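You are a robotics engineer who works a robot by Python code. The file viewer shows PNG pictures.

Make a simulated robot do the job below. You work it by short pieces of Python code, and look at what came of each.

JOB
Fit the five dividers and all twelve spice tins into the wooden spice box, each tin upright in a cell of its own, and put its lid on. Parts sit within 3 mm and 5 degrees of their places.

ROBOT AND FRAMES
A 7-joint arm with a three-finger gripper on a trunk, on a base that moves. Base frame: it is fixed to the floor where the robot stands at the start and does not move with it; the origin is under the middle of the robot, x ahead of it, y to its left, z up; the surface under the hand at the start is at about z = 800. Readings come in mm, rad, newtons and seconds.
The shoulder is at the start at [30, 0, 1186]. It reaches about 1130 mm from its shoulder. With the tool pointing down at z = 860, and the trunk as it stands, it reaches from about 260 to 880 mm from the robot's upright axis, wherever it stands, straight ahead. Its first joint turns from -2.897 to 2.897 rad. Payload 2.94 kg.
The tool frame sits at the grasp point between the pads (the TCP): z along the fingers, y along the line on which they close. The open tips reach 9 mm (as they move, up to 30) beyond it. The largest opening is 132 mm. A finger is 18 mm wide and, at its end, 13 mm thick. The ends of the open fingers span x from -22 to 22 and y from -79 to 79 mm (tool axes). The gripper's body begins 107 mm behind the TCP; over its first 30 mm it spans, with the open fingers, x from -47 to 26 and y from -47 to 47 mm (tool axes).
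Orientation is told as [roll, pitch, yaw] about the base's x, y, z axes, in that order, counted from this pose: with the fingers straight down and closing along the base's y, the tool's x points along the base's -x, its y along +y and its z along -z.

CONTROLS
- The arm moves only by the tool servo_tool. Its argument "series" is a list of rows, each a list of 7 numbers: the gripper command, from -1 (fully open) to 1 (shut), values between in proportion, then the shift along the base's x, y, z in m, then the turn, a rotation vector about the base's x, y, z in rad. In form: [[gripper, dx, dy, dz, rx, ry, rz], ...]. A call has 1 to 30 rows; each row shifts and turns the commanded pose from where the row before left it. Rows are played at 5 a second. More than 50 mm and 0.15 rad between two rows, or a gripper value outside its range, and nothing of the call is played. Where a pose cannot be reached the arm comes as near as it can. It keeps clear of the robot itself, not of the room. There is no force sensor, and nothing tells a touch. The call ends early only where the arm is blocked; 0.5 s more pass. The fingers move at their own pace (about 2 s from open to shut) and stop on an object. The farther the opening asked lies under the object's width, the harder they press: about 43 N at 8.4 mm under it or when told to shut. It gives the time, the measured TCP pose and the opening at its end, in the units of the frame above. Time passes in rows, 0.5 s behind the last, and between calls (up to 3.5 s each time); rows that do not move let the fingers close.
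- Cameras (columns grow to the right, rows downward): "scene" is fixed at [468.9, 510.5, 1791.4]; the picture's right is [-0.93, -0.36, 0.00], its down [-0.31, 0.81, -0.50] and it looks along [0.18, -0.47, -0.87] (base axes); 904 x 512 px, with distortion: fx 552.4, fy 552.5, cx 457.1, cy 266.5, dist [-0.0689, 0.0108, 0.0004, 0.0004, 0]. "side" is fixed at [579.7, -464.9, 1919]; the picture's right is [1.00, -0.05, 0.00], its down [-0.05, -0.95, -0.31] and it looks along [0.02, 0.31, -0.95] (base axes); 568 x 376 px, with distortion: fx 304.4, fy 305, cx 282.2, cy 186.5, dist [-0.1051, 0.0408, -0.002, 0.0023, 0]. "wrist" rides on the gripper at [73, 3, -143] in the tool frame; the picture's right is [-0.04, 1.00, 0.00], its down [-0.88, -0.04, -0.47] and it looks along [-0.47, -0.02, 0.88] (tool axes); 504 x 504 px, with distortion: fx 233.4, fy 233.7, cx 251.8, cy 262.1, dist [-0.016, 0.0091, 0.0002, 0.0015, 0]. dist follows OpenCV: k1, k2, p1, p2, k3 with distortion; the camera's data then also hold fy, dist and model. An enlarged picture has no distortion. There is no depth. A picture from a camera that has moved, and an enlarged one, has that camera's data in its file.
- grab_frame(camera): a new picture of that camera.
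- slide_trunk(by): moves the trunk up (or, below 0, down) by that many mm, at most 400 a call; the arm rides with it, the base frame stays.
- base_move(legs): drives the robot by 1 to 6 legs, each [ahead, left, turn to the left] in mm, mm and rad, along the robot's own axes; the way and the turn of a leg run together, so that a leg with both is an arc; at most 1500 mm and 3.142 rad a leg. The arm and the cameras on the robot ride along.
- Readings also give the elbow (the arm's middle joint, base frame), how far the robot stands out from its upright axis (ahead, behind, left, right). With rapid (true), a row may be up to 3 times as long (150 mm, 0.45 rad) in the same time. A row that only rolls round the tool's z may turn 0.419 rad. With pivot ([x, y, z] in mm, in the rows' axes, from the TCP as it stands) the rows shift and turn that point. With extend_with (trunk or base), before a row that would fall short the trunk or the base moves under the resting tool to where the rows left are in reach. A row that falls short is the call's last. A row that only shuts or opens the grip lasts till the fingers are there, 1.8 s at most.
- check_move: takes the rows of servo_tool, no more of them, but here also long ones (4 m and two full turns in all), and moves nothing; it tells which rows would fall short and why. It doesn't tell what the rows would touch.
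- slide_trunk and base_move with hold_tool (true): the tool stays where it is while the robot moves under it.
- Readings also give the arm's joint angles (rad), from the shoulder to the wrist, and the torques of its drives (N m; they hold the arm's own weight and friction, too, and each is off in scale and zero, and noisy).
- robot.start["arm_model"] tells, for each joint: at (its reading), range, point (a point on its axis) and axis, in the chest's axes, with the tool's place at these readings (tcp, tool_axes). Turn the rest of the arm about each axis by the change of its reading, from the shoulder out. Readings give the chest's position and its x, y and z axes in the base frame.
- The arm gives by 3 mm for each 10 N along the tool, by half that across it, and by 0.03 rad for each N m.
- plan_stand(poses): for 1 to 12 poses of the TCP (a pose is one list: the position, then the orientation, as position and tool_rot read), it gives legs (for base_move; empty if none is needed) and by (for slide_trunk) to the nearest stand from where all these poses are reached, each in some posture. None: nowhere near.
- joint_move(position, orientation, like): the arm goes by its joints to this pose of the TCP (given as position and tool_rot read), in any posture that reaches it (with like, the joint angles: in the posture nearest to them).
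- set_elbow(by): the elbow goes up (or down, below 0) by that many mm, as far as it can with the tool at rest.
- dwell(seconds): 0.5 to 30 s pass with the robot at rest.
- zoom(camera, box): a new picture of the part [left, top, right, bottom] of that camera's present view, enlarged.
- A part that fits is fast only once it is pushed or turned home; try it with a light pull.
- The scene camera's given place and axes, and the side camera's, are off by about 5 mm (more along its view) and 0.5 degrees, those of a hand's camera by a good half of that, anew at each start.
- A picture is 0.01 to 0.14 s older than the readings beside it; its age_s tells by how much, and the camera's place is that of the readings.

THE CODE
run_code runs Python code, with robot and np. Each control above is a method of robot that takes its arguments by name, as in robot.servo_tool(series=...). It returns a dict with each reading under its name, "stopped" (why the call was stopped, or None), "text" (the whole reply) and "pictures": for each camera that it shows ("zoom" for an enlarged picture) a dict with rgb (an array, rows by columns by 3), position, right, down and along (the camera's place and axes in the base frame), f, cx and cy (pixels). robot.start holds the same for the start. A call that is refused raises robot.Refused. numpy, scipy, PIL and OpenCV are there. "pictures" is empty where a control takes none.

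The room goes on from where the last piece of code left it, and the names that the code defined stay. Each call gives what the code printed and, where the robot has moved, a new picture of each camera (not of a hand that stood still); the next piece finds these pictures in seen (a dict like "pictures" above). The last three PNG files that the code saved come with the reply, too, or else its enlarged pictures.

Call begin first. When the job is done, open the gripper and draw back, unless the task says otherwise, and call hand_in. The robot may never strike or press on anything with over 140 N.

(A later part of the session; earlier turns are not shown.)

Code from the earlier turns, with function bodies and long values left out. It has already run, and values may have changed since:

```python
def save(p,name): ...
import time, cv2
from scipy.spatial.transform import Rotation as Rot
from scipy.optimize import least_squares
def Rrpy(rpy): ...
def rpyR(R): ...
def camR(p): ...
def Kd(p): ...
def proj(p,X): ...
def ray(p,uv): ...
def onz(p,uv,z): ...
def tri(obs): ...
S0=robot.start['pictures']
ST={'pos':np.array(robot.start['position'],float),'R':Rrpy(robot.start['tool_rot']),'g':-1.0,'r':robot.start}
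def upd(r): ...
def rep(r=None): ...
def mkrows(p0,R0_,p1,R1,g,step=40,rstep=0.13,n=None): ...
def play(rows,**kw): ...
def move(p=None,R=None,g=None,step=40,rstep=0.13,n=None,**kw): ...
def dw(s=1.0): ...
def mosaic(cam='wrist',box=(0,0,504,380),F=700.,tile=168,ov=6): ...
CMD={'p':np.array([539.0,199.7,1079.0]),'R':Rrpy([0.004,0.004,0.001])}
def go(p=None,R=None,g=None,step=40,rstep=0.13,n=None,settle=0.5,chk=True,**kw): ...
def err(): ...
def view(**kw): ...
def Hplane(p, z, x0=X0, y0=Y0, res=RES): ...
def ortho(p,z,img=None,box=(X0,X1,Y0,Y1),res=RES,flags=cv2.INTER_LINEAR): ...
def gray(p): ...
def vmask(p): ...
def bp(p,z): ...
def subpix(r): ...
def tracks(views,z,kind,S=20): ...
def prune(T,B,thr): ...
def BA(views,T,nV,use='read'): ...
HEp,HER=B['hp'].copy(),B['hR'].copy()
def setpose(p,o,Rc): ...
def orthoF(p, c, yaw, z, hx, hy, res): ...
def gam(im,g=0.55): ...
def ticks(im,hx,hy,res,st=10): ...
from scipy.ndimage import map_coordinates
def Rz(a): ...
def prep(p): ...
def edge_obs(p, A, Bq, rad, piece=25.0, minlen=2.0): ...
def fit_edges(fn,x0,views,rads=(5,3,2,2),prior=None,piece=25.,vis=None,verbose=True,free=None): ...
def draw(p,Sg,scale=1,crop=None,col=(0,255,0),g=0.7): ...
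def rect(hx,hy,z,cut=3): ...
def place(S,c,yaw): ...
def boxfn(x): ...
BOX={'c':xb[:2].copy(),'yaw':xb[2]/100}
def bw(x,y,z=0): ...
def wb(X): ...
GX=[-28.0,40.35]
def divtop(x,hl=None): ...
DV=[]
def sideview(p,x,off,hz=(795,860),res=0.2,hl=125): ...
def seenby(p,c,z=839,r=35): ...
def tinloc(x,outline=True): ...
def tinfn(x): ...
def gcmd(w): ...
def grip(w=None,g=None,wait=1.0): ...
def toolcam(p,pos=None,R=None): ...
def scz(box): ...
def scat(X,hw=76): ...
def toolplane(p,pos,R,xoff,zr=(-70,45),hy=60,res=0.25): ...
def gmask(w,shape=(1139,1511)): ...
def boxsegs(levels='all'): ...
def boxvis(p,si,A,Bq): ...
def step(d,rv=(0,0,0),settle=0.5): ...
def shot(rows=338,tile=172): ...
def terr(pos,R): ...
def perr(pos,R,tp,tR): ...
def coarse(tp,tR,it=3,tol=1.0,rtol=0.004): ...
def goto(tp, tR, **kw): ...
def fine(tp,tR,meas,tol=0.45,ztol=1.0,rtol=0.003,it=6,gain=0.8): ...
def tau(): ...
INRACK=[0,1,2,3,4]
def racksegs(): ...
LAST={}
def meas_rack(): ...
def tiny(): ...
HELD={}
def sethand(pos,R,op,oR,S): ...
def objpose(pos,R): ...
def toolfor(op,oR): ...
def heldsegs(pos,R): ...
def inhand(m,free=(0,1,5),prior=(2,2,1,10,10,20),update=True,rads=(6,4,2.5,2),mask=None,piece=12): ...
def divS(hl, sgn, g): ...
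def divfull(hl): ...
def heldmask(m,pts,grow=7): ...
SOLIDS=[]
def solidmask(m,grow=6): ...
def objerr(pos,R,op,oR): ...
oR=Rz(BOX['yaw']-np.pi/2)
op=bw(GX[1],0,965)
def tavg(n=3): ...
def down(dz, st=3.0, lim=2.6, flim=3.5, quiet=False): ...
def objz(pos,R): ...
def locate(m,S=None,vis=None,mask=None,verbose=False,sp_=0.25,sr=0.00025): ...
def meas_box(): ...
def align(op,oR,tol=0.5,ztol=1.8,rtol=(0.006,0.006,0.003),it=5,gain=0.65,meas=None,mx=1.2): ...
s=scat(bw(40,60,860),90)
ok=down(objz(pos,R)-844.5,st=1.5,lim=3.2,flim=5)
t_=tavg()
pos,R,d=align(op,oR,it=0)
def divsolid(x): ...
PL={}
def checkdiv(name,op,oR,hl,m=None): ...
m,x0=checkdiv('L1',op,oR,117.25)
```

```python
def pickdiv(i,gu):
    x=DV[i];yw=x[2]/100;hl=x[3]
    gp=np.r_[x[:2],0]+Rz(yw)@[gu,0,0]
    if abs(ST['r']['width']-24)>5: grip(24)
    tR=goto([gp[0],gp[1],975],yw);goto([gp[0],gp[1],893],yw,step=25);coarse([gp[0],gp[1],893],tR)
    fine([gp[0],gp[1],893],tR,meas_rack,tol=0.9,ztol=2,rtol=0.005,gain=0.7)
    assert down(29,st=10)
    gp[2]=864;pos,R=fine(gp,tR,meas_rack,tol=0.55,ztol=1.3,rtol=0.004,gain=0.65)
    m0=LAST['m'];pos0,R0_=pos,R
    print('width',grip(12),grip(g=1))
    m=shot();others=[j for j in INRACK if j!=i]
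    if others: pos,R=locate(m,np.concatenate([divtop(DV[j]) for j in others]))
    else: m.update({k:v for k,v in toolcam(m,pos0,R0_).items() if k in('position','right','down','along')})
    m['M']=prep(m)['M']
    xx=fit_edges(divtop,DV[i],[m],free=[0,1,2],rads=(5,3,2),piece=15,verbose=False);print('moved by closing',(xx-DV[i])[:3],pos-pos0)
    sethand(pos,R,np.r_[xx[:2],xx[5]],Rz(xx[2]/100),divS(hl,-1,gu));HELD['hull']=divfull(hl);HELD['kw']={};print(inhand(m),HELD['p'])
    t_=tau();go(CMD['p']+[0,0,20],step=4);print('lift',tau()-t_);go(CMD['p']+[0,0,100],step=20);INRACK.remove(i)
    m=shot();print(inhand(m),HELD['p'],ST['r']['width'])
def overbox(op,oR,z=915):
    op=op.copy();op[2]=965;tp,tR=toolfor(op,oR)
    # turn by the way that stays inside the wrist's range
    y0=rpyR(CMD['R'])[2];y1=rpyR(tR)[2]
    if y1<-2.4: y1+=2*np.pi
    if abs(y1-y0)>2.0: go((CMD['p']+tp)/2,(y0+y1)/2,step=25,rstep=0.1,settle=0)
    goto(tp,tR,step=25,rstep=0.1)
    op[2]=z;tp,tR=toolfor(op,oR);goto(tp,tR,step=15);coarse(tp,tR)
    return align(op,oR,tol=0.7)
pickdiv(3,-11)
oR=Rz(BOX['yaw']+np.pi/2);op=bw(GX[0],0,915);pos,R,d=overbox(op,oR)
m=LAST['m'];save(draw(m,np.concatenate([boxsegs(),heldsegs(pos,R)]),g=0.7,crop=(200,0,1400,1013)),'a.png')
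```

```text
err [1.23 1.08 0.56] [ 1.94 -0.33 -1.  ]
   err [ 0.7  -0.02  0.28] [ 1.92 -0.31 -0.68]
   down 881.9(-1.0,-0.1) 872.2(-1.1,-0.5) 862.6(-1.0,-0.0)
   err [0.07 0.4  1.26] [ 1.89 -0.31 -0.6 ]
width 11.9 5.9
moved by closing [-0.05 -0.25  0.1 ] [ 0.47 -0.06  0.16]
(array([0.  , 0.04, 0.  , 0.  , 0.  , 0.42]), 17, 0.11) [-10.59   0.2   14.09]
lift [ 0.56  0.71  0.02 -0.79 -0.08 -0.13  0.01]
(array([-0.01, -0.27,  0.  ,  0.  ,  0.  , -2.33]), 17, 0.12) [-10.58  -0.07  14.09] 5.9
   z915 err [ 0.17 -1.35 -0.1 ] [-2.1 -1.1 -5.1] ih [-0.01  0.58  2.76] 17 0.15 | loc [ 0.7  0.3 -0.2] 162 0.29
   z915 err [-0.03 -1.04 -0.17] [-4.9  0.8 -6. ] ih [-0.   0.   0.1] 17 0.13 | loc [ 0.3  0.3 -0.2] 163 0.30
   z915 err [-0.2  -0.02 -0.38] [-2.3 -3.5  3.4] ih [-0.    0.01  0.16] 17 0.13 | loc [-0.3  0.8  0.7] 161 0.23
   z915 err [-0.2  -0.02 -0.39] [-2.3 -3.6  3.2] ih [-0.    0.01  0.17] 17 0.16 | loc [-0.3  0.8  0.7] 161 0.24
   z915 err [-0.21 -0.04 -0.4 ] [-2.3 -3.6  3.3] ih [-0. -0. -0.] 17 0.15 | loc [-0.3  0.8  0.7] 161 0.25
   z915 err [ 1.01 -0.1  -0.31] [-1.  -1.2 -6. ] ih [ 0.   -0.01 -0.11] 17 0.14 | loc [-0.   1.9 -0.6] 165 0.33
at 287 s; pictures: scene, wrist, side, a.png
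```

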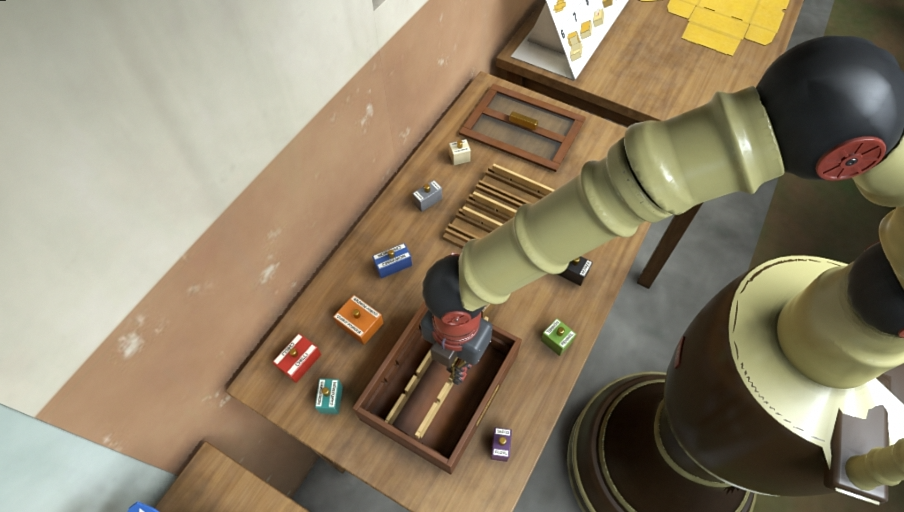

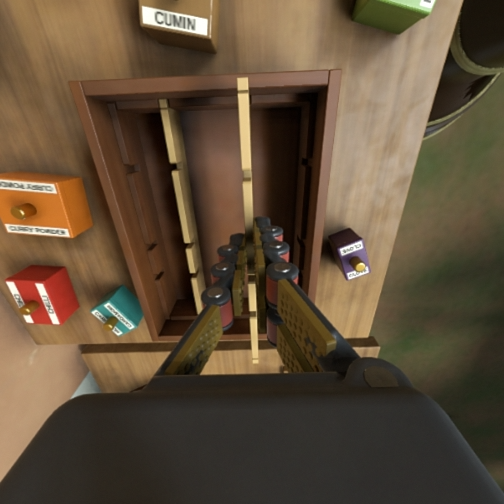

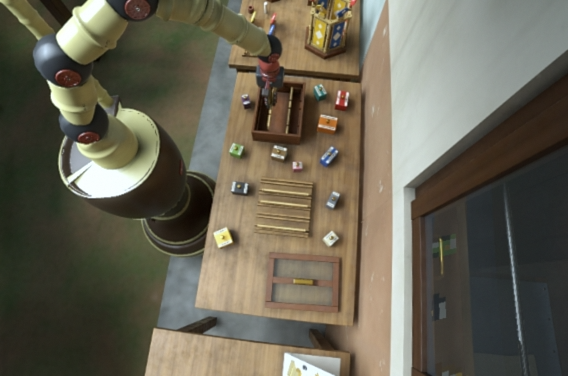

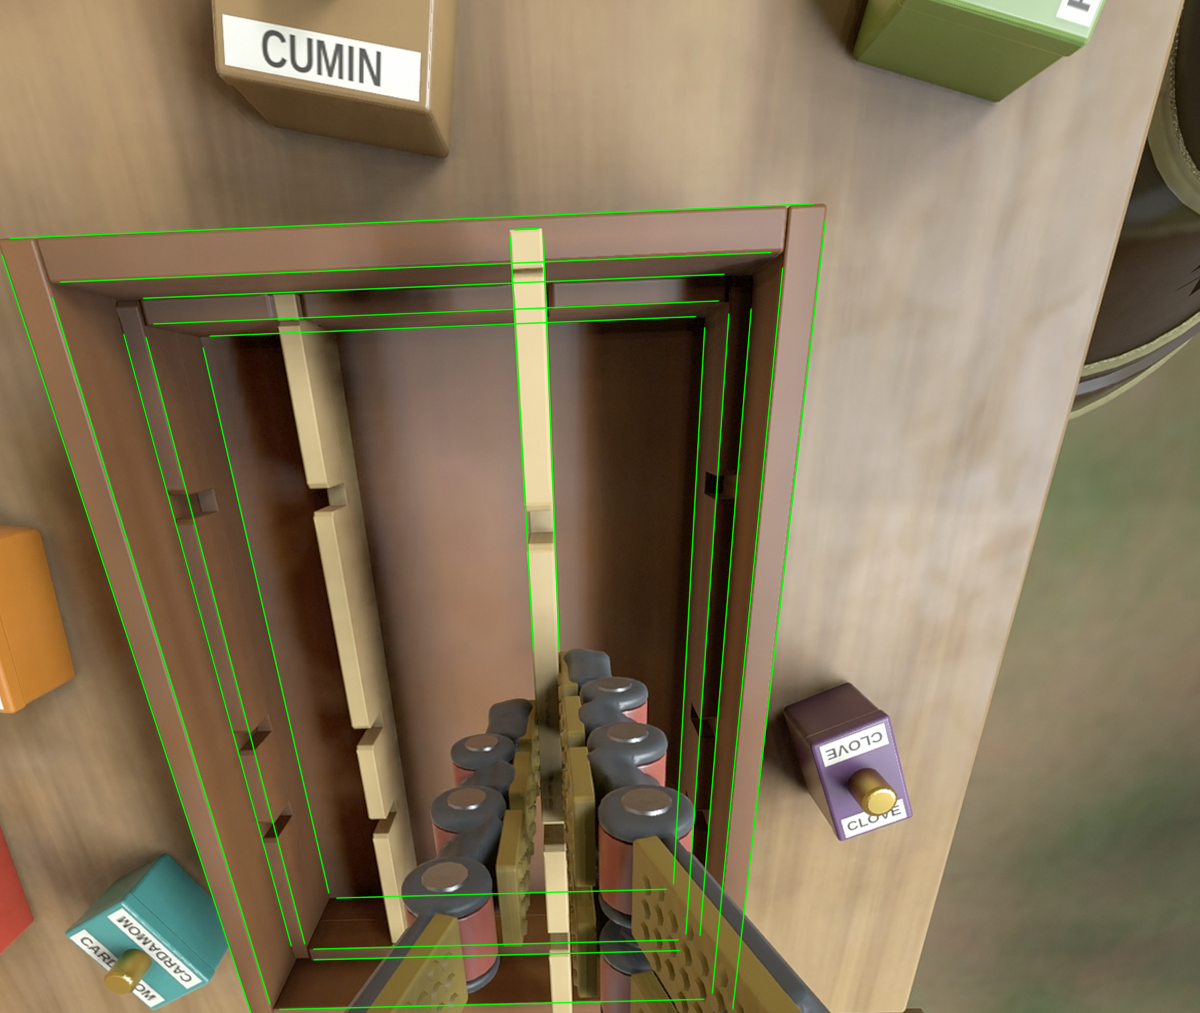

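```python
def insertdiv(op,oR,pos,R,stages=((897,7),(886,3),(868,3)),rt=(0.007,0.007,0.0045)):
    op=op.copy()
    for z,st in stages:
        ok=down(objz(pos,R)-z,st=st,lim=3.0);op[2]=z
        if not ok:
            pos,R,d=align(op,oR,it=0);return False,pos,R
        pos,R,d=align(op,oR,tol=0.55,rtol=rt,it=6)
    for z,st in ((858,2.5),(849,3)):
        ok=down(objz(pos,R)-z,st=st,lim=3.2,flim=4.5);op[2]=z
        pos,R,d=align(op,oR,it=0)
        if not ok: return False,pos,R
    ok=down(objz(pos,R)-844.3,st=1.6,lim=3.2,flim=4.5);op[2]=846.4;pos,R,d=align(op,oR,it=0)
    return abs(d[2])<1.0,pos,R
ok,pos,R=insertdiv(op,oR,pos,R);print(ok,tau())
m=LAST['m'];save(gam(m['rgb'][:700,350:1150],0.7),'a.png')
```

```text
down 922.0(-1.9,0.1) 917.3(-0.5,-0.2) 911.8(0.1,-0.3)
   z897 err [ 0.71 -0.48 -0.84] [-1.9 -2.1 -6.2] ih [-0.   -0.01  0.11] 17 0.18 | loc [-0.4 -0.6  0.2] 159 0.30
   z897 err [-0.67 -0.72 -0.89] [ 0.  -2.2  2.7] ih [ 0.   -0.01 -0.14] 17 0.15 | loc [-0.8  1.9 -0.1] 161 0.35
   z897 err [-0.76 -0.74 -0.85] [ 0.  -2.2  2.7] ih [-0.   -0.01 -0.06] 17 0.15 | loc [-0.8  1.9 -0.1] 161 0.34
   z897 err [-0.38  0.74 -0.1 ] [ 0.7 -5.9  3.4] ih [0.  0.  0.1] 17 0.14 | loc [ 0.7  1.4 -0.1] 159 0.30
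   z897 err [-0.36  0.77 -0.11] [ 0.7 -5.9  3.2] ih [-0.    0.01  0.19] 17 0.18 | loc [ 0.7  1.3 -0.2] 159 0.31
   z897 err [-0.07  0.17 -0.02] [-2.1  3.9 -5.9] ih [-0.   -0.02 -0.28] 17 0.15 | loc [ 0.5  1.4 -0.4] 159 0.34
   z897 err [ 0.32 -0.03  0.55] [ 0.9 -1.6  3.4] ih [-0.    0.01  0.19] 17 0.15 | loc [-0.1  1.1 -1.1] 160 0.28
   down 907.7(-1.4,0.3) 906.2(-0.3,0.0) 904.2(0.3,-0.7) 902.7(1.5,0.1)
   z886 err [ 0.54 -0.16 -1.4 ] [ 0.9 -2.2  3.3] ih [-0.01  0.    0.12] 17 0.14 | loc [ 0.   0.6 -1.1] 157 0.31
   down 899.0(-0.9,-0.3) 894.9(-2.3,-0.2) 893.2(-1.2,-0.2) 890.9(-0.7,-0.2) 886.4(-2.4,0.2) 884.1(-2.0,-0.1) 880.4(-2.9,-0.3)
   z868 err [ 1.62 -0.17  1.78] [ 0.8 -0.9  2.9] ih [-0.03  0.01  0.4 ] 17 0.13 | loc [ 0.3  0.7 -0. ] 152 0.34
   z868 err [ 0.15 -0.41  0.69] [ 0.9 -1.4  3.2] ih [-0.   -0.01 -0.22] 17 0.12 | loc [ 0.6 -0.1 -1.1] 152 0.33
   down 879.0(-1.3,-0.0) 877.0(-0.9,0.6) 875.9(0.3,2.5) 874.7(1.4,1.9)
   z858 err [-0.06  0.11 -2.06] [-11.9  -1.4   3.3] ih [ 0.17 -0.11 -1.07] 17 0.14 | loc [ 0.2 -0.8 -0.6] 148 0.29
   HELD UP 871.6(-0.3,-0.5) 868.8(-0.4,-0.1) 868.4(2.0,2.2) 868.4(4.8,4.6) [ 2.02  5.43  3.84  2.17 -0.48 -0.53 -0.02]
   z849 err [-0.39 -1.11 -5.22] [-11.9  -2.3   2.7] ih [ 0.48 -0.11 -1.12] 17 0.40 | loc [ 0.5  0.4 -0.2] 146 0.27
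False [ -0.11 -23.23 -18.32  -6.51  -0.14  -0.98  -0.14]
at 320 s; pictures: scene, wrist, side, a.png
```

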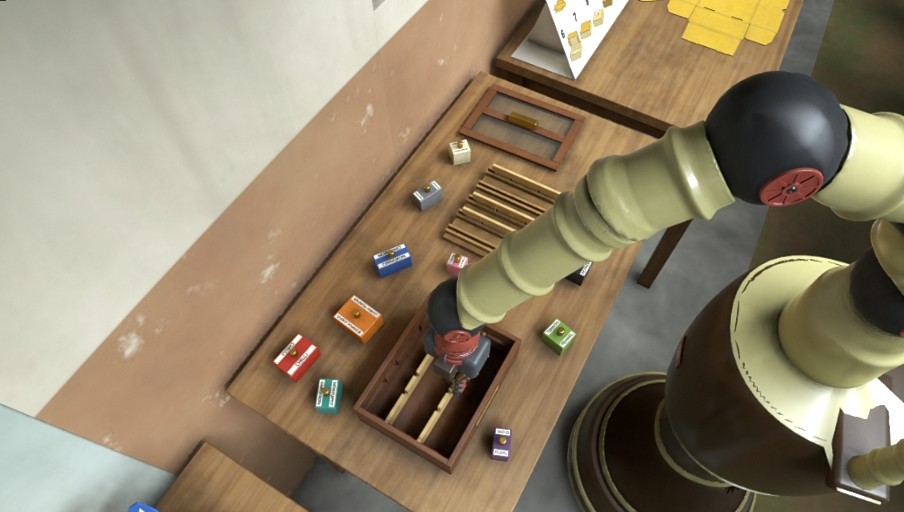

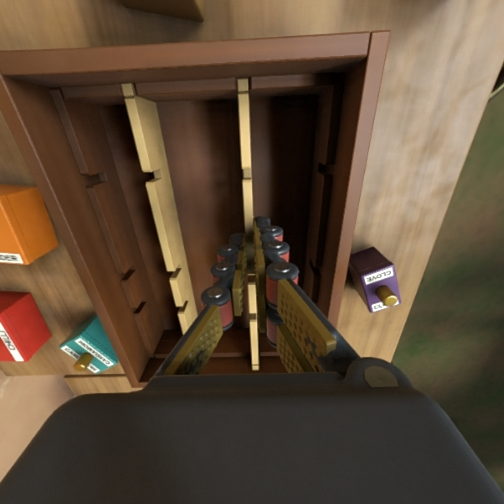

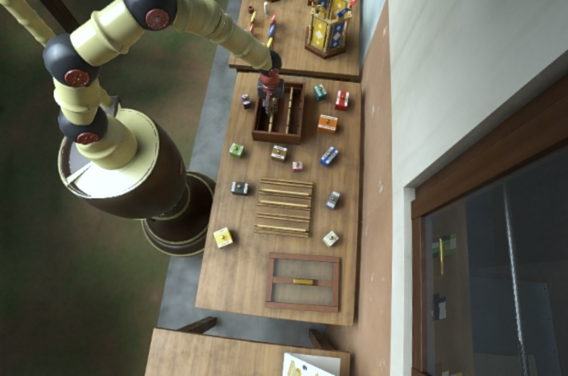

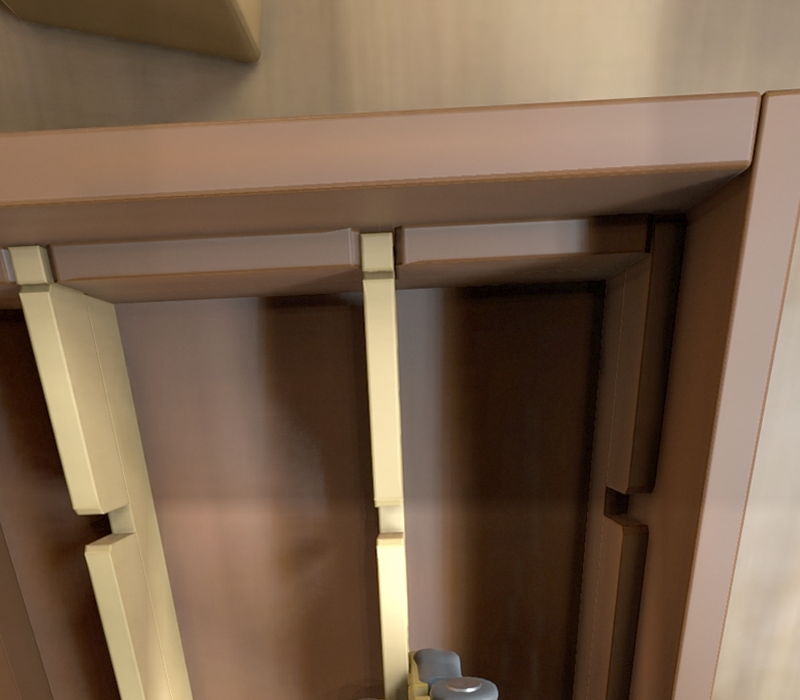

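```python
s=scat(bw(-28,100,850),75);
z=robot.zoom(camera='wrist',box=[212,300,296,384])['pictures']['zoom']
u,v=proj(S0['side'],bw(-28,105,850))[0];zz=robot.zoom(camera='side',box=[int(u-47),int(v-31),int(u+47),int(v+31)])['pictures']['zoom']
save(gam(z['rgb'],0.6),'a.png');save(gam(s['rgb'],0.7),'b.png');save(gam(cv2.resize(zz['rgb'],None,fx=2,fy=2,interpolation=cv2.INTER_CUBIC),0.6),'c.png')
print(HELD['p'],rpyR(R),err())
```

```text
[-11.18   0.28  14.09] [ 0.   -0.01  1.4 ] [ 2.77 -2.35  7.81 14.68  0.42  1.12]
at 320 s; pictures: a.png, b.png, c.png
```

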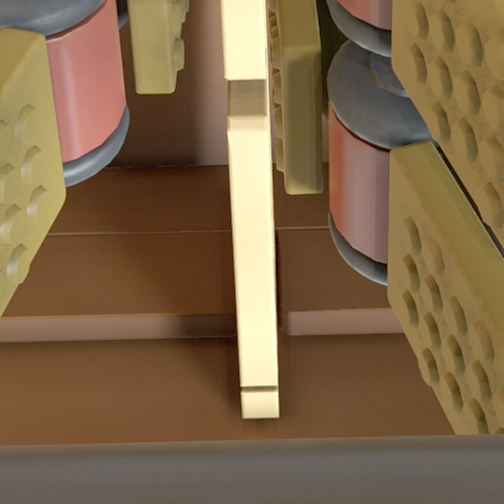

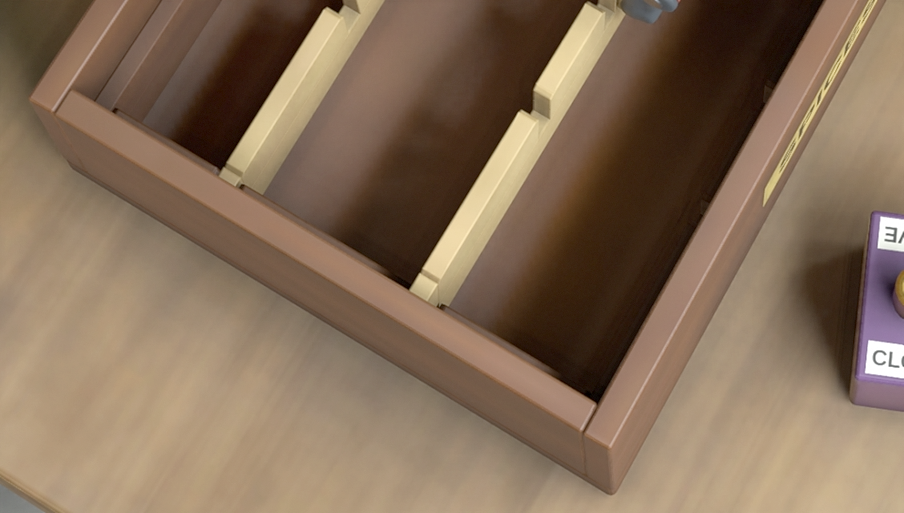

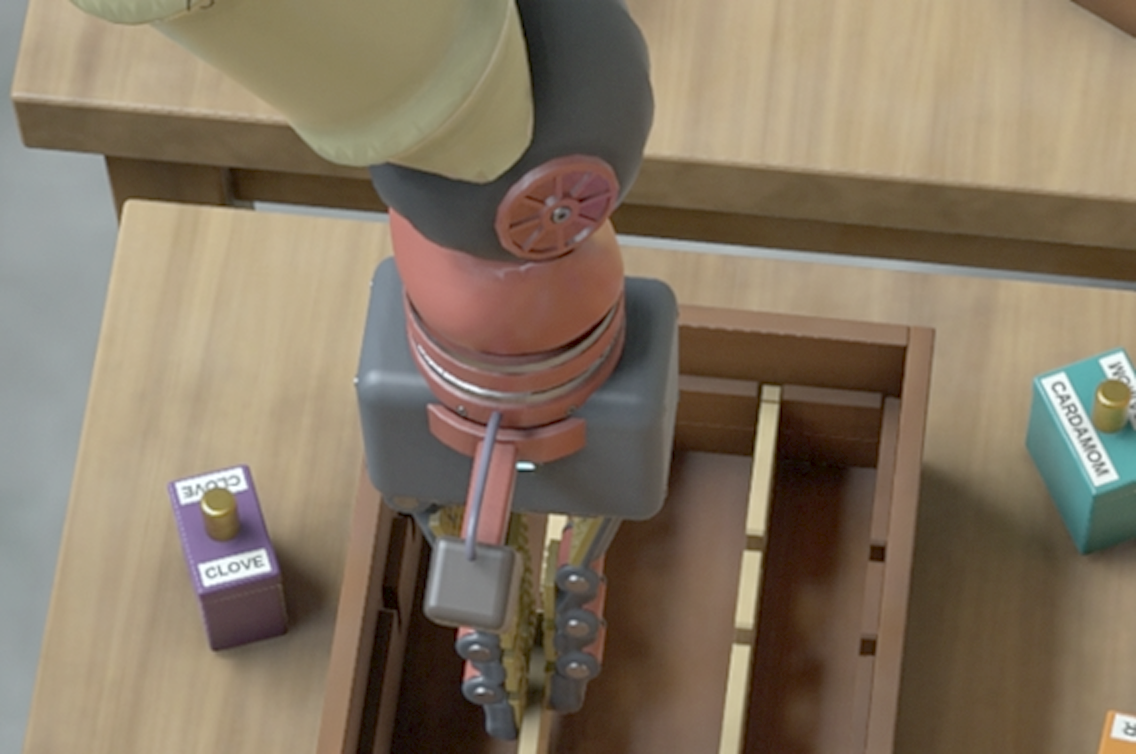

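```python
step((0,0,3.5));print(tavg(),err())
def divS2(hl,g,notches=()):
    S=divS(hl,-1,g);a=g+45;b=hl-1
    S+=[((a,3.07,0),(b,3.07,0)),((a,-3.07,0),(b,-3.07,0)),((hl,-2.2,0),(hl,2.2,0)),((hl,-2.2,0),(hl,0,0)),((hl,0,0),(hl,2.2,0))]
    return np.array(S,float)
m=shot(380);pos,R=locate(m,mask=heldmask(m,HELD['hull'],25)*solidmask(m))
HELD['S']=divS2(117.25,-11)
Rsave=(HELD['p'].copy(),HELD['R'].copy())
# start from the tilt that the far end shows
best=[]
for th in (0.03,0.04,0.05,0.06,0.07):
    Rr=Rot.from_rotvec([0,-th,0]).as_matrix();piv=np.array([-11,0,-8.])
    HELD['R']=Rsave[1]@Rr;HELD['p']=Rsave[0]+Rsave[1]@(piv-Rr@piv)
    x=inhand(m,free=(0,1,4,5),prior=(2,2,1,10,30,20));r=fit_edges.last[1];p_,Ro=objpose(pos,R)
    ends=[wb(p_+Ro@[s*117.25,0,0]) for s in(-1,1)];print(th,x,ends);best.append((np.exp(-0.5*(r/0.7)**2).sum(),HELD['p'].copy(),HELD['R'].copy()))
_,HELD['p'],HELD['R']=max(best,key=lambda t:t[0])
S=np.concatenate([heldsegs(pos,R),[[bw(GX[0]+a,s*112.4,846.2),bw(GX[0]+a,s*118.3,846.2)] for a in(-5,5) for s in(1,-1)]])
save(np.hstack([draw(m,S,scale=3,crop=(650,200,830,440)),draw(m,S,scale=3,crop=(680,899,860,1139))]),'a.png')
```

```text
[  0.15 -28.47 -20.64  -7.24  -0.27  -0.13  -0.06] [ 3.87 -3.55  4.21 14.68  0.42  1.12]
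0.03 (array([-0.08,  0.05,  0.  ,  0.  , 10.88,  0.97]), 34, 0.55) [array([ -27.75, -116.42,  851.02]), array([-27.41, 117.97, 858.34])]
0.04 (array([ -0.82,  -0.05,   0.  ,   0.  , -12.17,   0.9 ]), 34, 0.67) [array([ -27.67, -117.06,  847.22]), array([-27.31, 116.96, 862.27])]
0.05 (array([ -1.35,  -0.06,   0.  ,   0.  , -24.25,   1.37]), 34, 0.69) [array([ -27.6 , -117.48,  844.7 ]), array([-27.35, 116.14, 864.92])]
0.06 (array([ -1.21,  -0.05,   0.  ,   0.  , -12.96,   1.34]), 34, 0.7) [array([ -27.61, -117.44,  844.95]), array([-27.35, 116.21, 864.87])]
0.07 (array([-1.07, -0.05,  0.  ,  0.  , -1.66,  1.31]), 34, 0.7) [array([ -27.62, -117.4 ,  845.21]), array([-27.35, 116.28, 864.82])]
at 322 s; pictures: scene, wrist, side, a.png
```

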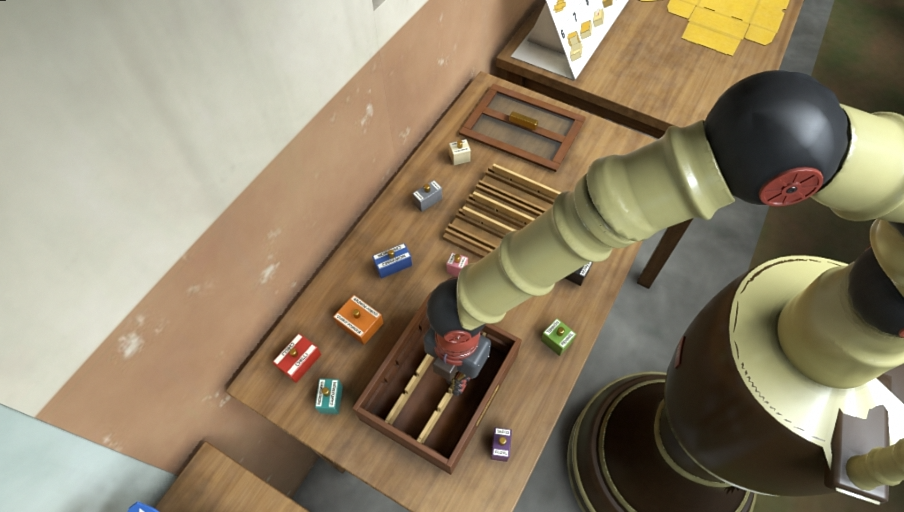

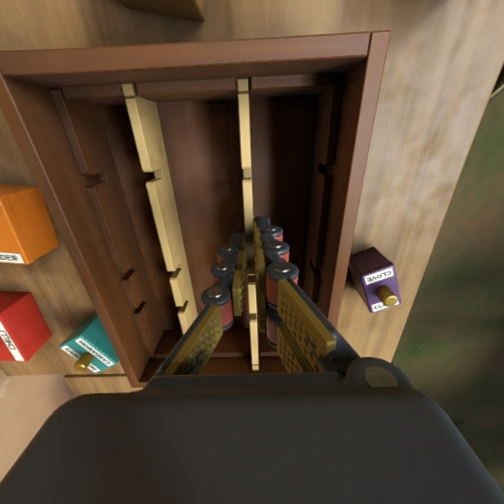

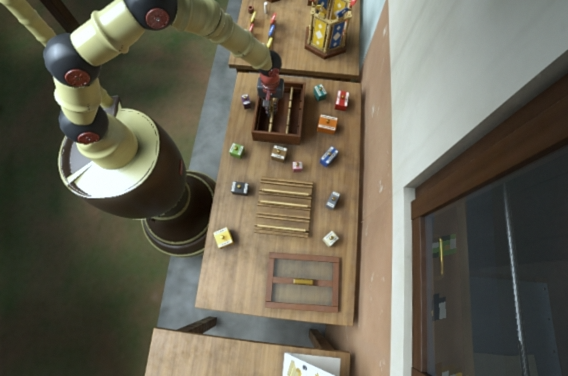

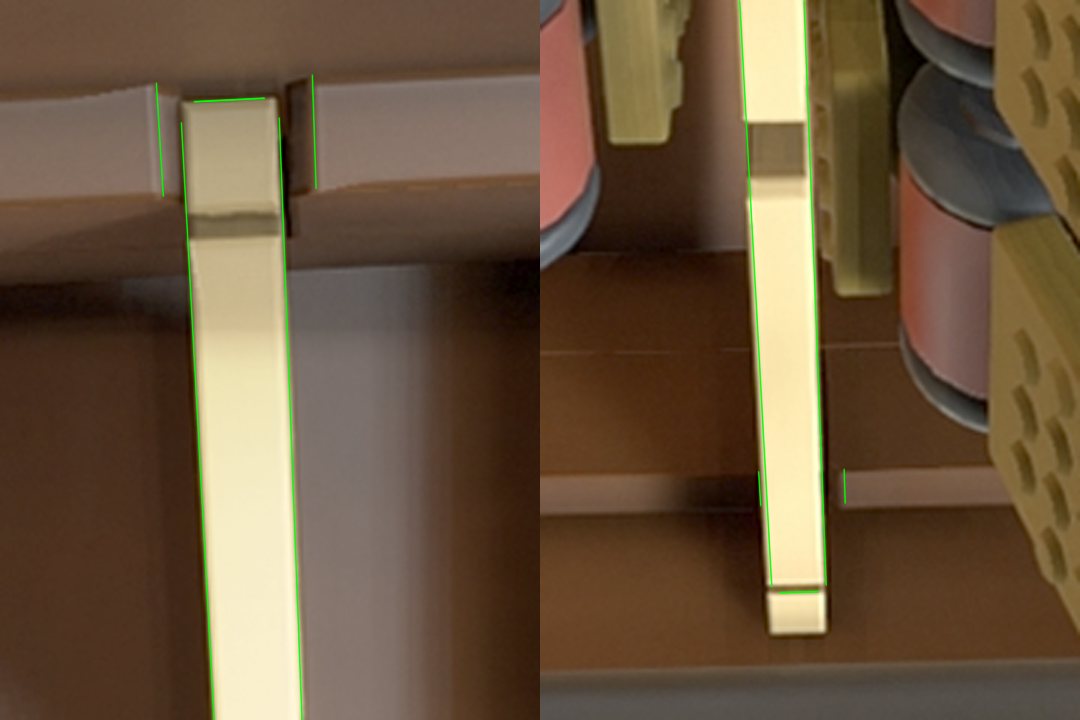

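```python
def endpix(m,hl):
    # in-hand pitch from the far end: last bright row along the divider's centre line
    cam={'position':HEp,'right':HER[:,0],'down':HER[:,1],'along':HER[:,2],'f':700.,'cx':m['cx'],'cy':m['cy']}
    us=np.arange(hl-25,hl+45,0.1);uv=proj(cam,HELD['p']+np.c_[us,0*us,0*us]@HELD['R'].T);ok=uv[:,1]<m['rgb'].shape[0]-2
    g=map_coordinates(m['rgb'][...,1].astype(float),[uv[ok,1],uv[ok,0]],order=1);thr=(np.percentile(g,90)+np.percentile(g,5))/2
    i=np.where(g>thr)[0].max();return uv[ok][i],cam
def divends(m,hl,g,pos,R):
    uv,cam=endpix(m,hl);p0,R0_=HELD['p'].copy(),HELD['R'].copy();piv=np.array([g,0,-8.])
    def pose(th):
        Rr=Rot.from_rotvec([0,th,0]).as_matrix();return p0+R0_@(piv-Rr@piv),R0_@Rr
    for k in range(2):
        th=least_squares(lambda t:proj(cam,pose(t[0])[0]+pose(t[0])[1]@[hl,0,0])[0,1]-uv[1],[0.]).x[0]
        HELD['p'],HELD['R']=pose(th);inhand(m,free=(0,1,5),rads=(4,2.5,2));p0,R0_=HELD['p'].copy(),HELD['R'].copy()
    p_,Ro=objpose(pos,R);return [wb(p_+Ro@[s*hl,0,0]) for s in(-1,1)]
def look(hl,g):
    m=shot(380);LAST['m']=m;pos,R=locate(m,mask=heldmask(m,HELD['hull'],20)*solidmask(m));e=divends(m,hl,g,pos,R)
    print('   ends',e[0],e[1],'tcp',wb(pos),'dz',round(err()[2],1),'tau',tau()[[0,1,2,4,5,6]]);return pos,R,e
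def bstep(d,rz=0.): return step(Rz(BOX['yaw'])@np.array(d,float),(0,0,rz))
print(divends(m,117.25,-11,pos,R))
bstep((-0.8,0,0.5),0.002);pos,R,e=look(117.25,-11)
bstep((-0.4,0,-2.5));pos,R,e=look(117.25,-11)
bstep((0,0,-2.5));pos,R,e=look(117.25,-11)
tiny()
```

```text
[array([ -27.65, -117.2 ,  846.29]), array([-27.34, 116.63, 863.89])]
   ends [ -27.62 -117.27  845.88] [-27.32 116.5  864.36] tcp [-27.27 -10.18 868.36] dz 3.7 tau [  0.31 -28.05 -20.8   -0.2   -0.02   0.  ]
   ends [ -27.6  -117.24  845.73] [-27.42 116.52 864.43] tcp [-27.32 -10.13 868.31] dz 6.2 tau [ -1.43 -23.69 -18.97   0.23  -0.66  -0.09]
   ends [ -27.56 -117.22  845.79] [-27.32 116.55 864.25] tcp [-27.24 -10.1  868.26] dz 8.6 tau [ -1.7  -21.97 -16.67   0.41  -1.11  -0.15]
at 324 s; pictures: scene, wrist, side, z.png
```

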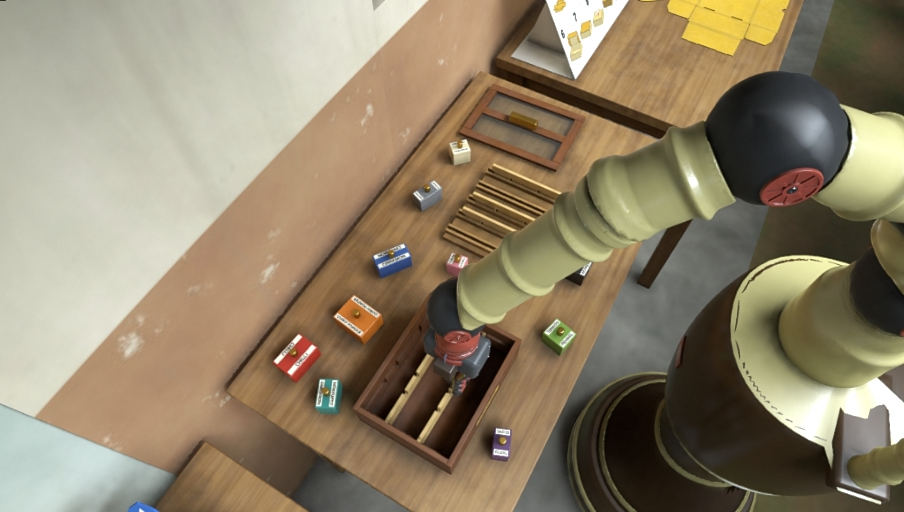

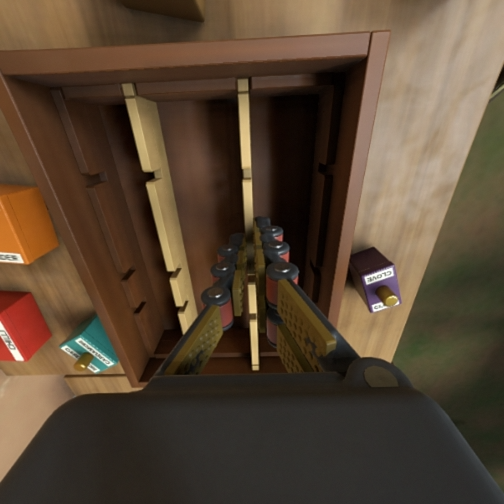

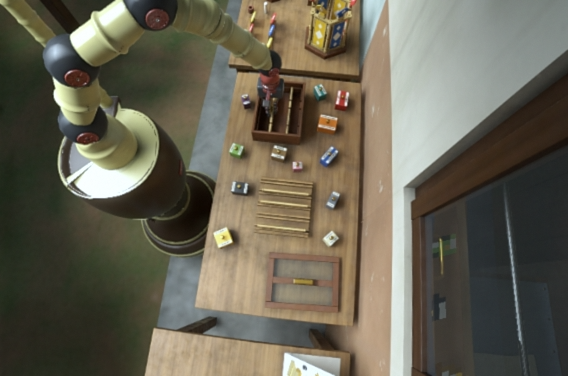

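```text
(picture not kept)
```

```python
bstep((0,0,5));bstep((0,0,3.5));pos,R,e=look(117.25,-11)
for i in range(5):
    ex=GX[0]-e[1][0];en=GX[0]-e[0][0]
    if abs(ex)<0.2 and e[1][2]>865: break
    bstep((np.clip((ex+en)/2*0.8,-0.6,0.6),0,1.0 if e[1][2]<865.3 else 0),-np.clip((ex-en)/234*0.8,-0.003,0.003));pos,R,e=look(117.25,-11)
tiny()
```

```text
ends [ -28.33 -117.25  847.13] [-28.16 116.6  864.57] tcp [-28.14 -10.01 869.14] dz 0.4 tau [ -0.78 -30.86 -22.34   0.34   0.55  -0.19]
   ends [ -28.34 -117.26  848.25] [-28.28 116.67 864.6 ] tcp [-28.2   -9.92 869.76] dz 1.4 tau [ -1.36 -31.25 -22.36   0.39   0.81  -0.1 ]
   ends [ -28.32 -117.74  849.03] [-28.3  116.15 866.02] tcp [-28.17 -10.43 870.83] dz 0.2 tau [  0.42 -30.82 -22.38   0.08   0.85  -0.04]
   ends [ -28.32 -117.3   849.23] [-28.3  116.6  866.01] tcp [-28.15 -10.   870.93] dz 0.3 tau [ -0.15 -30.86 -23.23   0.13   0.31  -0.14]
   ends [ -28.32 -117.27  849.23] [-28.29 116.63 866.01] tcp [-28.14  -9.96 870.93] dz 0.3 tau [  0.58 -30.94 -23.04   0.22   0.21  -0.19]
   ends [ -28.19 -117.09  849.42] [-28.22 116.81 866.16] tcp [-28.    -9.78 871.11] dz 0.3 tau [  0.19 -30.9  -23.19  -0.02   0.2   -0.15]
at 331 s; pictures: scene, wrist, side, z.png
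```

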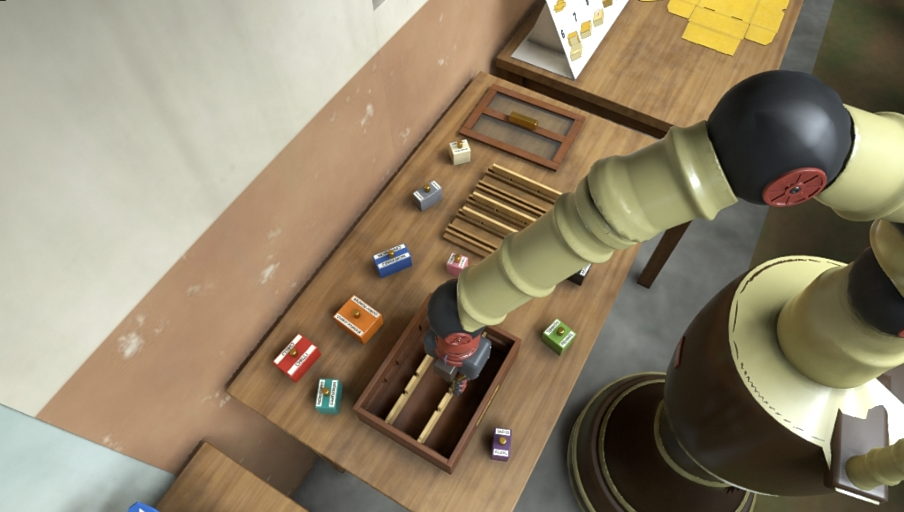

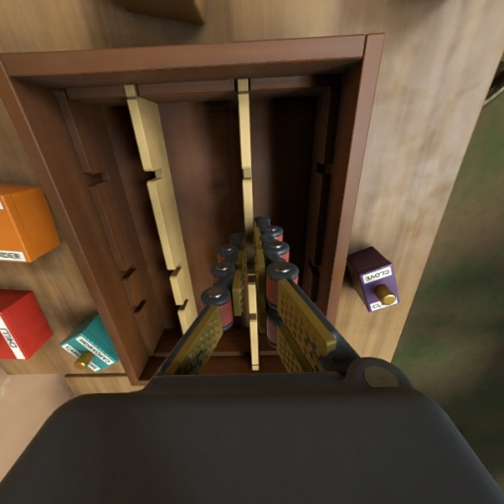

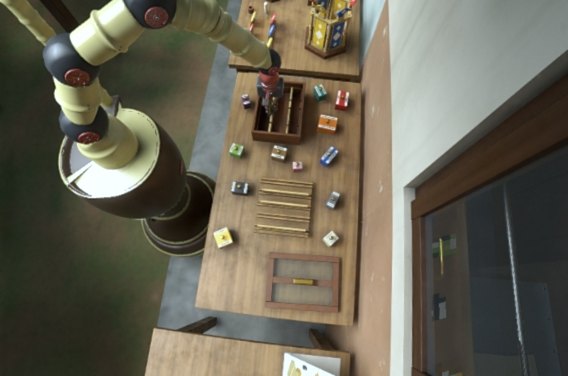

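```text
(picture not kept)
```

```python
for i in range(8):
    bstep((0,0,-2));pos,R,e=look(117.25,-11)
    if err()[2]>6.5 or max(e[0][2],e[1][2])<847.2: break
tiny()
```

```text
ends [ -28.28 -117.35  847.25] [-28.22 116.52 864.45] tcp [-28.08 -10.09 869.14] dz 2.2 tau [  0.08 -30.52 -22.75   0.09   0.21  -0.14]
   ends [ -28.18 -117.22  846.03] [-28.05 116.56 864.37] tcp [-27.94 -10.06 868.45] dz 2.6 tau [ -1.11 -29.76 -22.23   0.14  -0.21  -0.11]
   ends [ -28.09 -117.23  845.86] [-28.2  116.54 864.31] tcp [-27.97 -10.09 868.33] dz 4.5 tau [ -1.06 -27.65 -21.84   0.26  -0.57  -0.2 ]
   ends [ -28.05 -117.23  845.82] [-28.02 116.54 864.37] tcp [-27.87 -10.06 868.34] dz 6.5 tau [ -0.96 -24.07 -18.48   0.22  -0.74  -0.08]
at 335 s; pictures: scene, wrist, side, z.png
```

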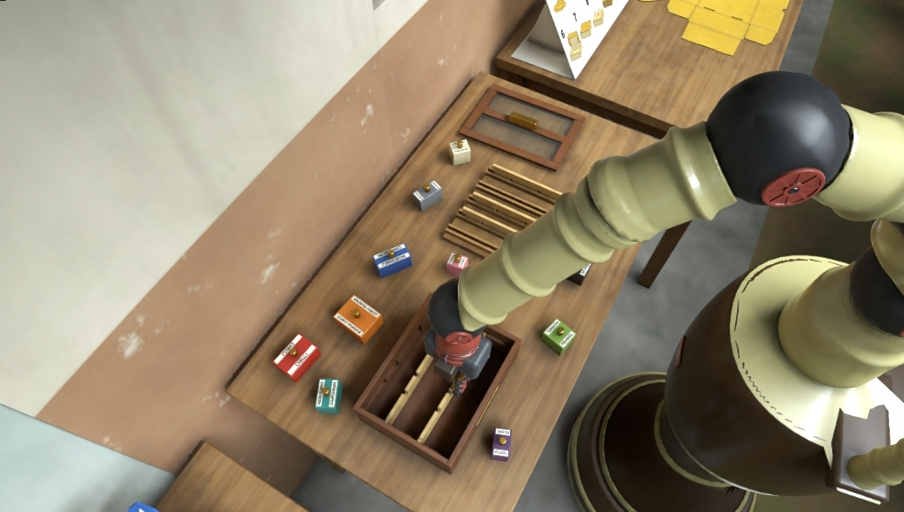

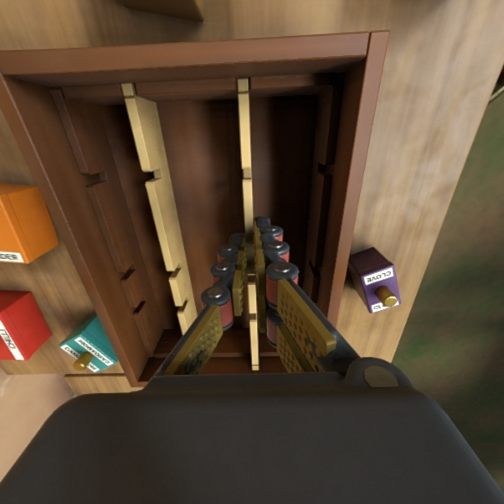

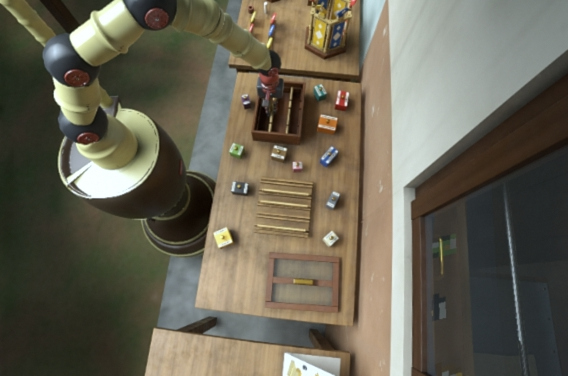

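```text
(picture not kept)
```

```python
bstep((0,0,4));bstep((0,0,3.5));pos,R,e=look(117.25,-11)
def bwv(v): return Rz(BOX['yaw'])@np.array(v,float)
for k in range(7):
    tilt=(e[1][2]-e[0][2])/234.5
    if abs(tilt)<0.02: break
    th=-np.clip(tilt-0.01,-0.018,0.018);rv=bwv((th,0,0))
    piv=bw(e[1][0],e[1][1],e[1][2]-10)
    d=np.cross(rv,pos-piv)+bwv((np.clip(-28-(e[0][0]+e[1][0])/2,-.4,.4),np.clip((-0.2-((e[0][1]+e[1][1])/2+18*tilt))*0.7,-.6,.6),np.clip(866.5-e[1][2],-1,1)*0.7))
    go(CMD['p']+d,Rot.from_rotvec(rv).as_matrix()@CMD['R'],n=4,chk=False);pos,R,e=look(117.25,-11)
tiny()
```

```text
ends [ -28.57 -117.26  848.26] [-28.47 116.68 864.47] tcp [-28.42  -9.88 869.71] dz 0.1 tau [ -0.71 -32.71 -24.05   0.25  -0.17  -0.21]
   ends [ -27.53 -118.17  853.09] [-27.47 115.98 865.86] tcp [-27.21 -10.51 872.94] dz 0.6 tau [  1.33 -31.54 -23.    -0.31   0.18  -0.01]
   ends [ -28.04 -118.19  858.76] [-27.97 116.15 867.25] tcp [-27.79 -10.15 876.65] dz 0.3 tau [  0.18 -31.09 -23.59  -0.09   0.14  -0.19]
   ends [ -28.13 -117.02  861.53] [-27.98 117.42 866.8 ] tcp [-27.76  -8.76 877.94] dz 0.9 tau [  0.52 -31.23 -23.26  -0.17   0.14  -0.09]
   ends [ -27.78 -118.25  864.9 ] [-27.41 116.25 865.65] tcp [-27.31  -9.72 879.22] dz 0.3 tau [  1.11 -31.55 -23.55  -0.37   0.35  -0.21]
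at 343 s; pictures: scene, wrist, side, z.png
```

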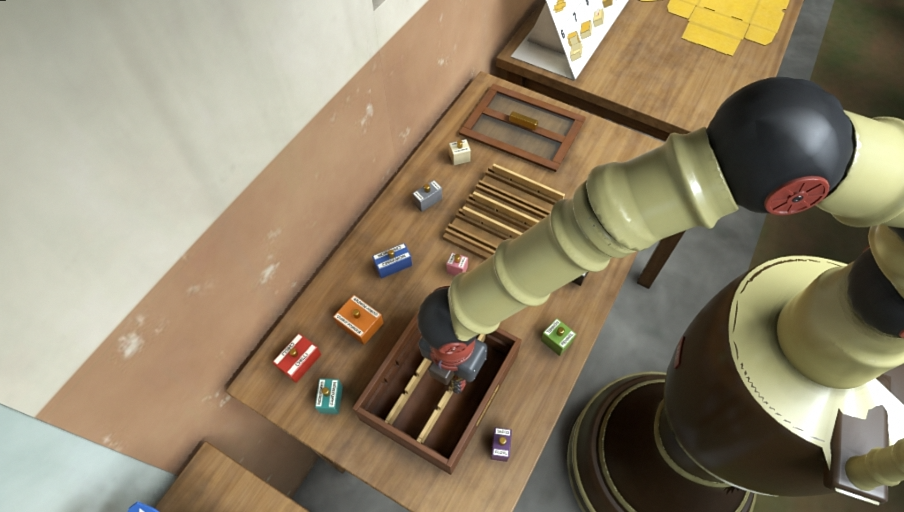

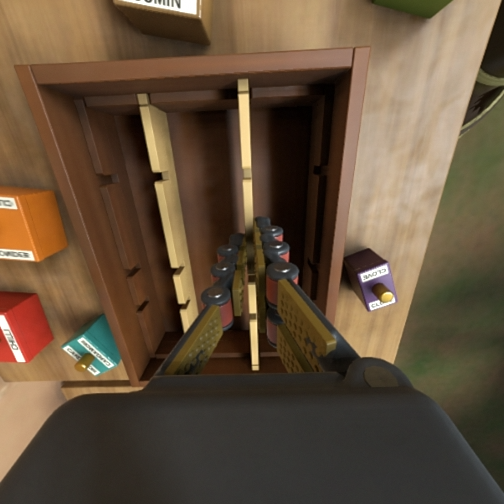

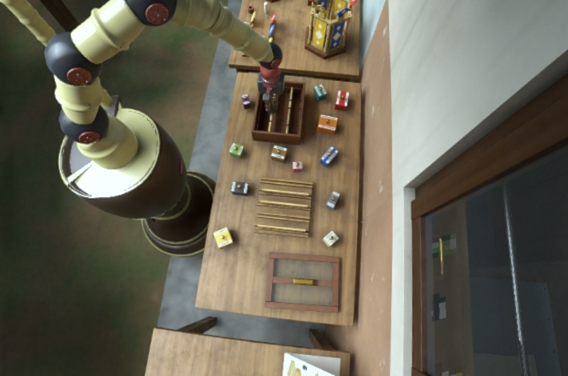

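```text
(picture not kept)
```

```python
for i in range(4):
    cx_=(e[0][0]+e[1][0])/2;cy_=(e[0][1]+e[1][1])/2
    if abs(cx_+28)<0.35 and abs(cy_+0.1)<0.45: break
    bstep((np.clip((-28-cx_)*0.7,-.5,.5),np.clip((-0.1-cy_)*0.6,-.5,.5),0));pos,R,e=look(117.25,-11)
for i in range(12):
    bstep((0,0,-1.5 if i<3 else -3));pos,R,e=look(117.25,-11)
    if err()[2]>5 or max(e[0][2],e[1][2])<847.2 or abs(e[0][2]-e[1][2])>4: break
tiny()
```

```text
ends [ -28.48 -118.18  864.42] [-28.31 116.32 864.3 ] tcp [-28.12  -9.59 878.33] dz 0.5 tau [  0.7  -31.22 -23.24  -0.12   0.36  -0.13]
   ends [ -27.83 -117.93  864.41] [-27.44 116.57 864.14] tcp [-27.39  -9.35 878.25] dz 0.6 tau [  0.35 -31.41 -23.36  -0.15   0.21  -0.13]
   ends [ -26.85 -117.46  864.22] [-27.92 117.03 864.41] tcp [-27.13  -8.89 878.28] dz 0.3 tau [  0.52 -31.25 -23.33  -0.14   0.25  -0.15]
   ends [ -27.64 -117.34  864.41] [-28.69 117.16 864.36] tcp [-27.91  -8.76 878.36] dz 0.5 tau [  0.44 -31.89 -23.05  -0.19   0.22  -0.09]
   ends [ -27.77 -116.77  863.68] [-28.62 117.73 863.47] tcp [-27.95  -8.18 877.56] dz 0.4 tau [  0.52 -31.8  -23.62  -0.05   0.11  -0.2 ]
   ends [ -27.76 -116.77  863.71] [-28.64 117.73 863.5 ] tcp [-27.95  -8.18 877.58] dz 1.9 tau [ -0.49 -31.52 -22.9   -0.09   0.16  -0.1 ]
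   ends [ -28.55 -117.02  861.73] [-28.59 117.47 863.57] tcp [-28.38  -8.57 876.55] dz 3.1 tau [ -1.4  -29.91 -22.37   0.03   0.11  -0.23]
   ends [ -28.28 -116.95  856.12] [-28.21 117.54 858.09] tcp [-28.08  -8.24 870.98] dz 0.4 tau [ -1.03 -32.67 -22.77   0.31   0.46  -0.17]
   ends [ -28.36 -117.21  853.79] [-28.16 117.27 856.76] tcp [-28.16  -8.56 869.12] dz 0.9 tau [ -1.32 -30.36 -22.62   0.32   0.35  -0.15]
   ends [ -28.31 -117.39  849.68] [-28.12 117.09 852.68] tcp [-28.08  -8.75 865.02] dz -0.5 tau [  0.52 -31.89 -22.43  -0.2    0.62  -0.24]
   ends [ -28.32 -118.22  846.88] [-28.02 116.26 849.94] tcp [-28.03  -9.61 862.24] dz 1.0 tau [  0.55 -30.57 -21.96  -0.21   0.85  -0.2 ]
   ends [ -28.17 -118.27  846.56] [-28.02 116.23 847.06] tcp [-27.91  -9.48 860.74] dz 1.2 tau [  2.74 -28.13 -20.22  -0.4    0.67  -0.21]
at 355 s; pictures: scene, wrist, side, z.png
```

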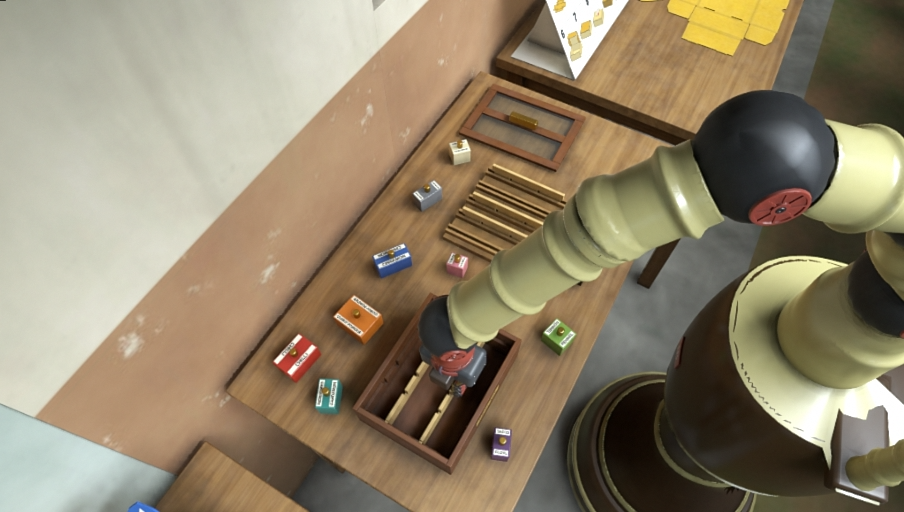

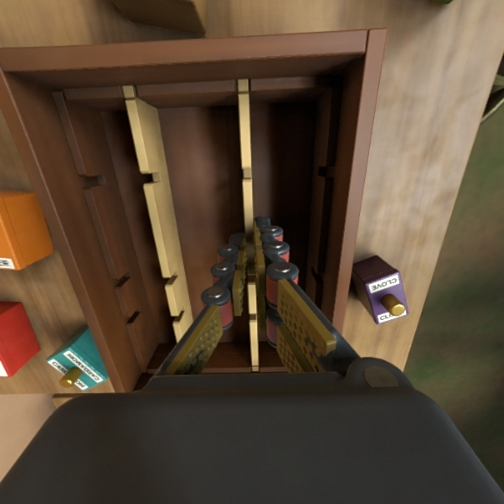

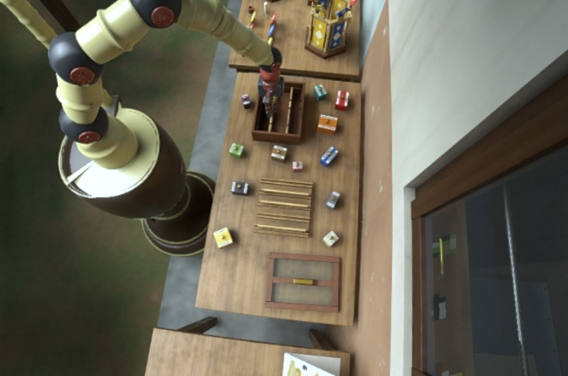

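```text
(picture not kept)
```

```python
bstep((0,0.8,1.5));pos,R,e=look(117.25,-11)
for i in range(8):
    cy_=(e[0][1]+e[1][1])/2
    if abs(cy_)<0.25: break
    bstep((0,np.clip(-cy_*0.7,-.6,.6),0));pos,R,e=look(117.25,-11)
bstep((0,0,-1.5));pos,R,e=look(117.25,-11)
tiny()
```

```text
ends [ -28.48 -118.52  845.81] [-28.29 115.98 846.82] tcp [-28.28  -9.76 860.23] dz -0.2 tau [  0.09 -30.82 -21.71  -0.08   0.02  -0.09]
   ends [ -28.58 -117.33  845.73] [-28.37 117.16 847.58] tcp [-28.4   -8.61 860.54] dz 0.2 tau [ -0.02 -31.59 -23.16   0.1   -0.01  -0.22]
   ends [ -28.13 -117.64  846.59] [-28.01 116.86 847.14] tcp [-27.86  -8.85 860.8 ] dz 1.7 tau [  0.43 -30.07 -22.33  -0.03  -0.13  -0.13]
at 358 s; pictures: scene, wrist, side, z.png
```

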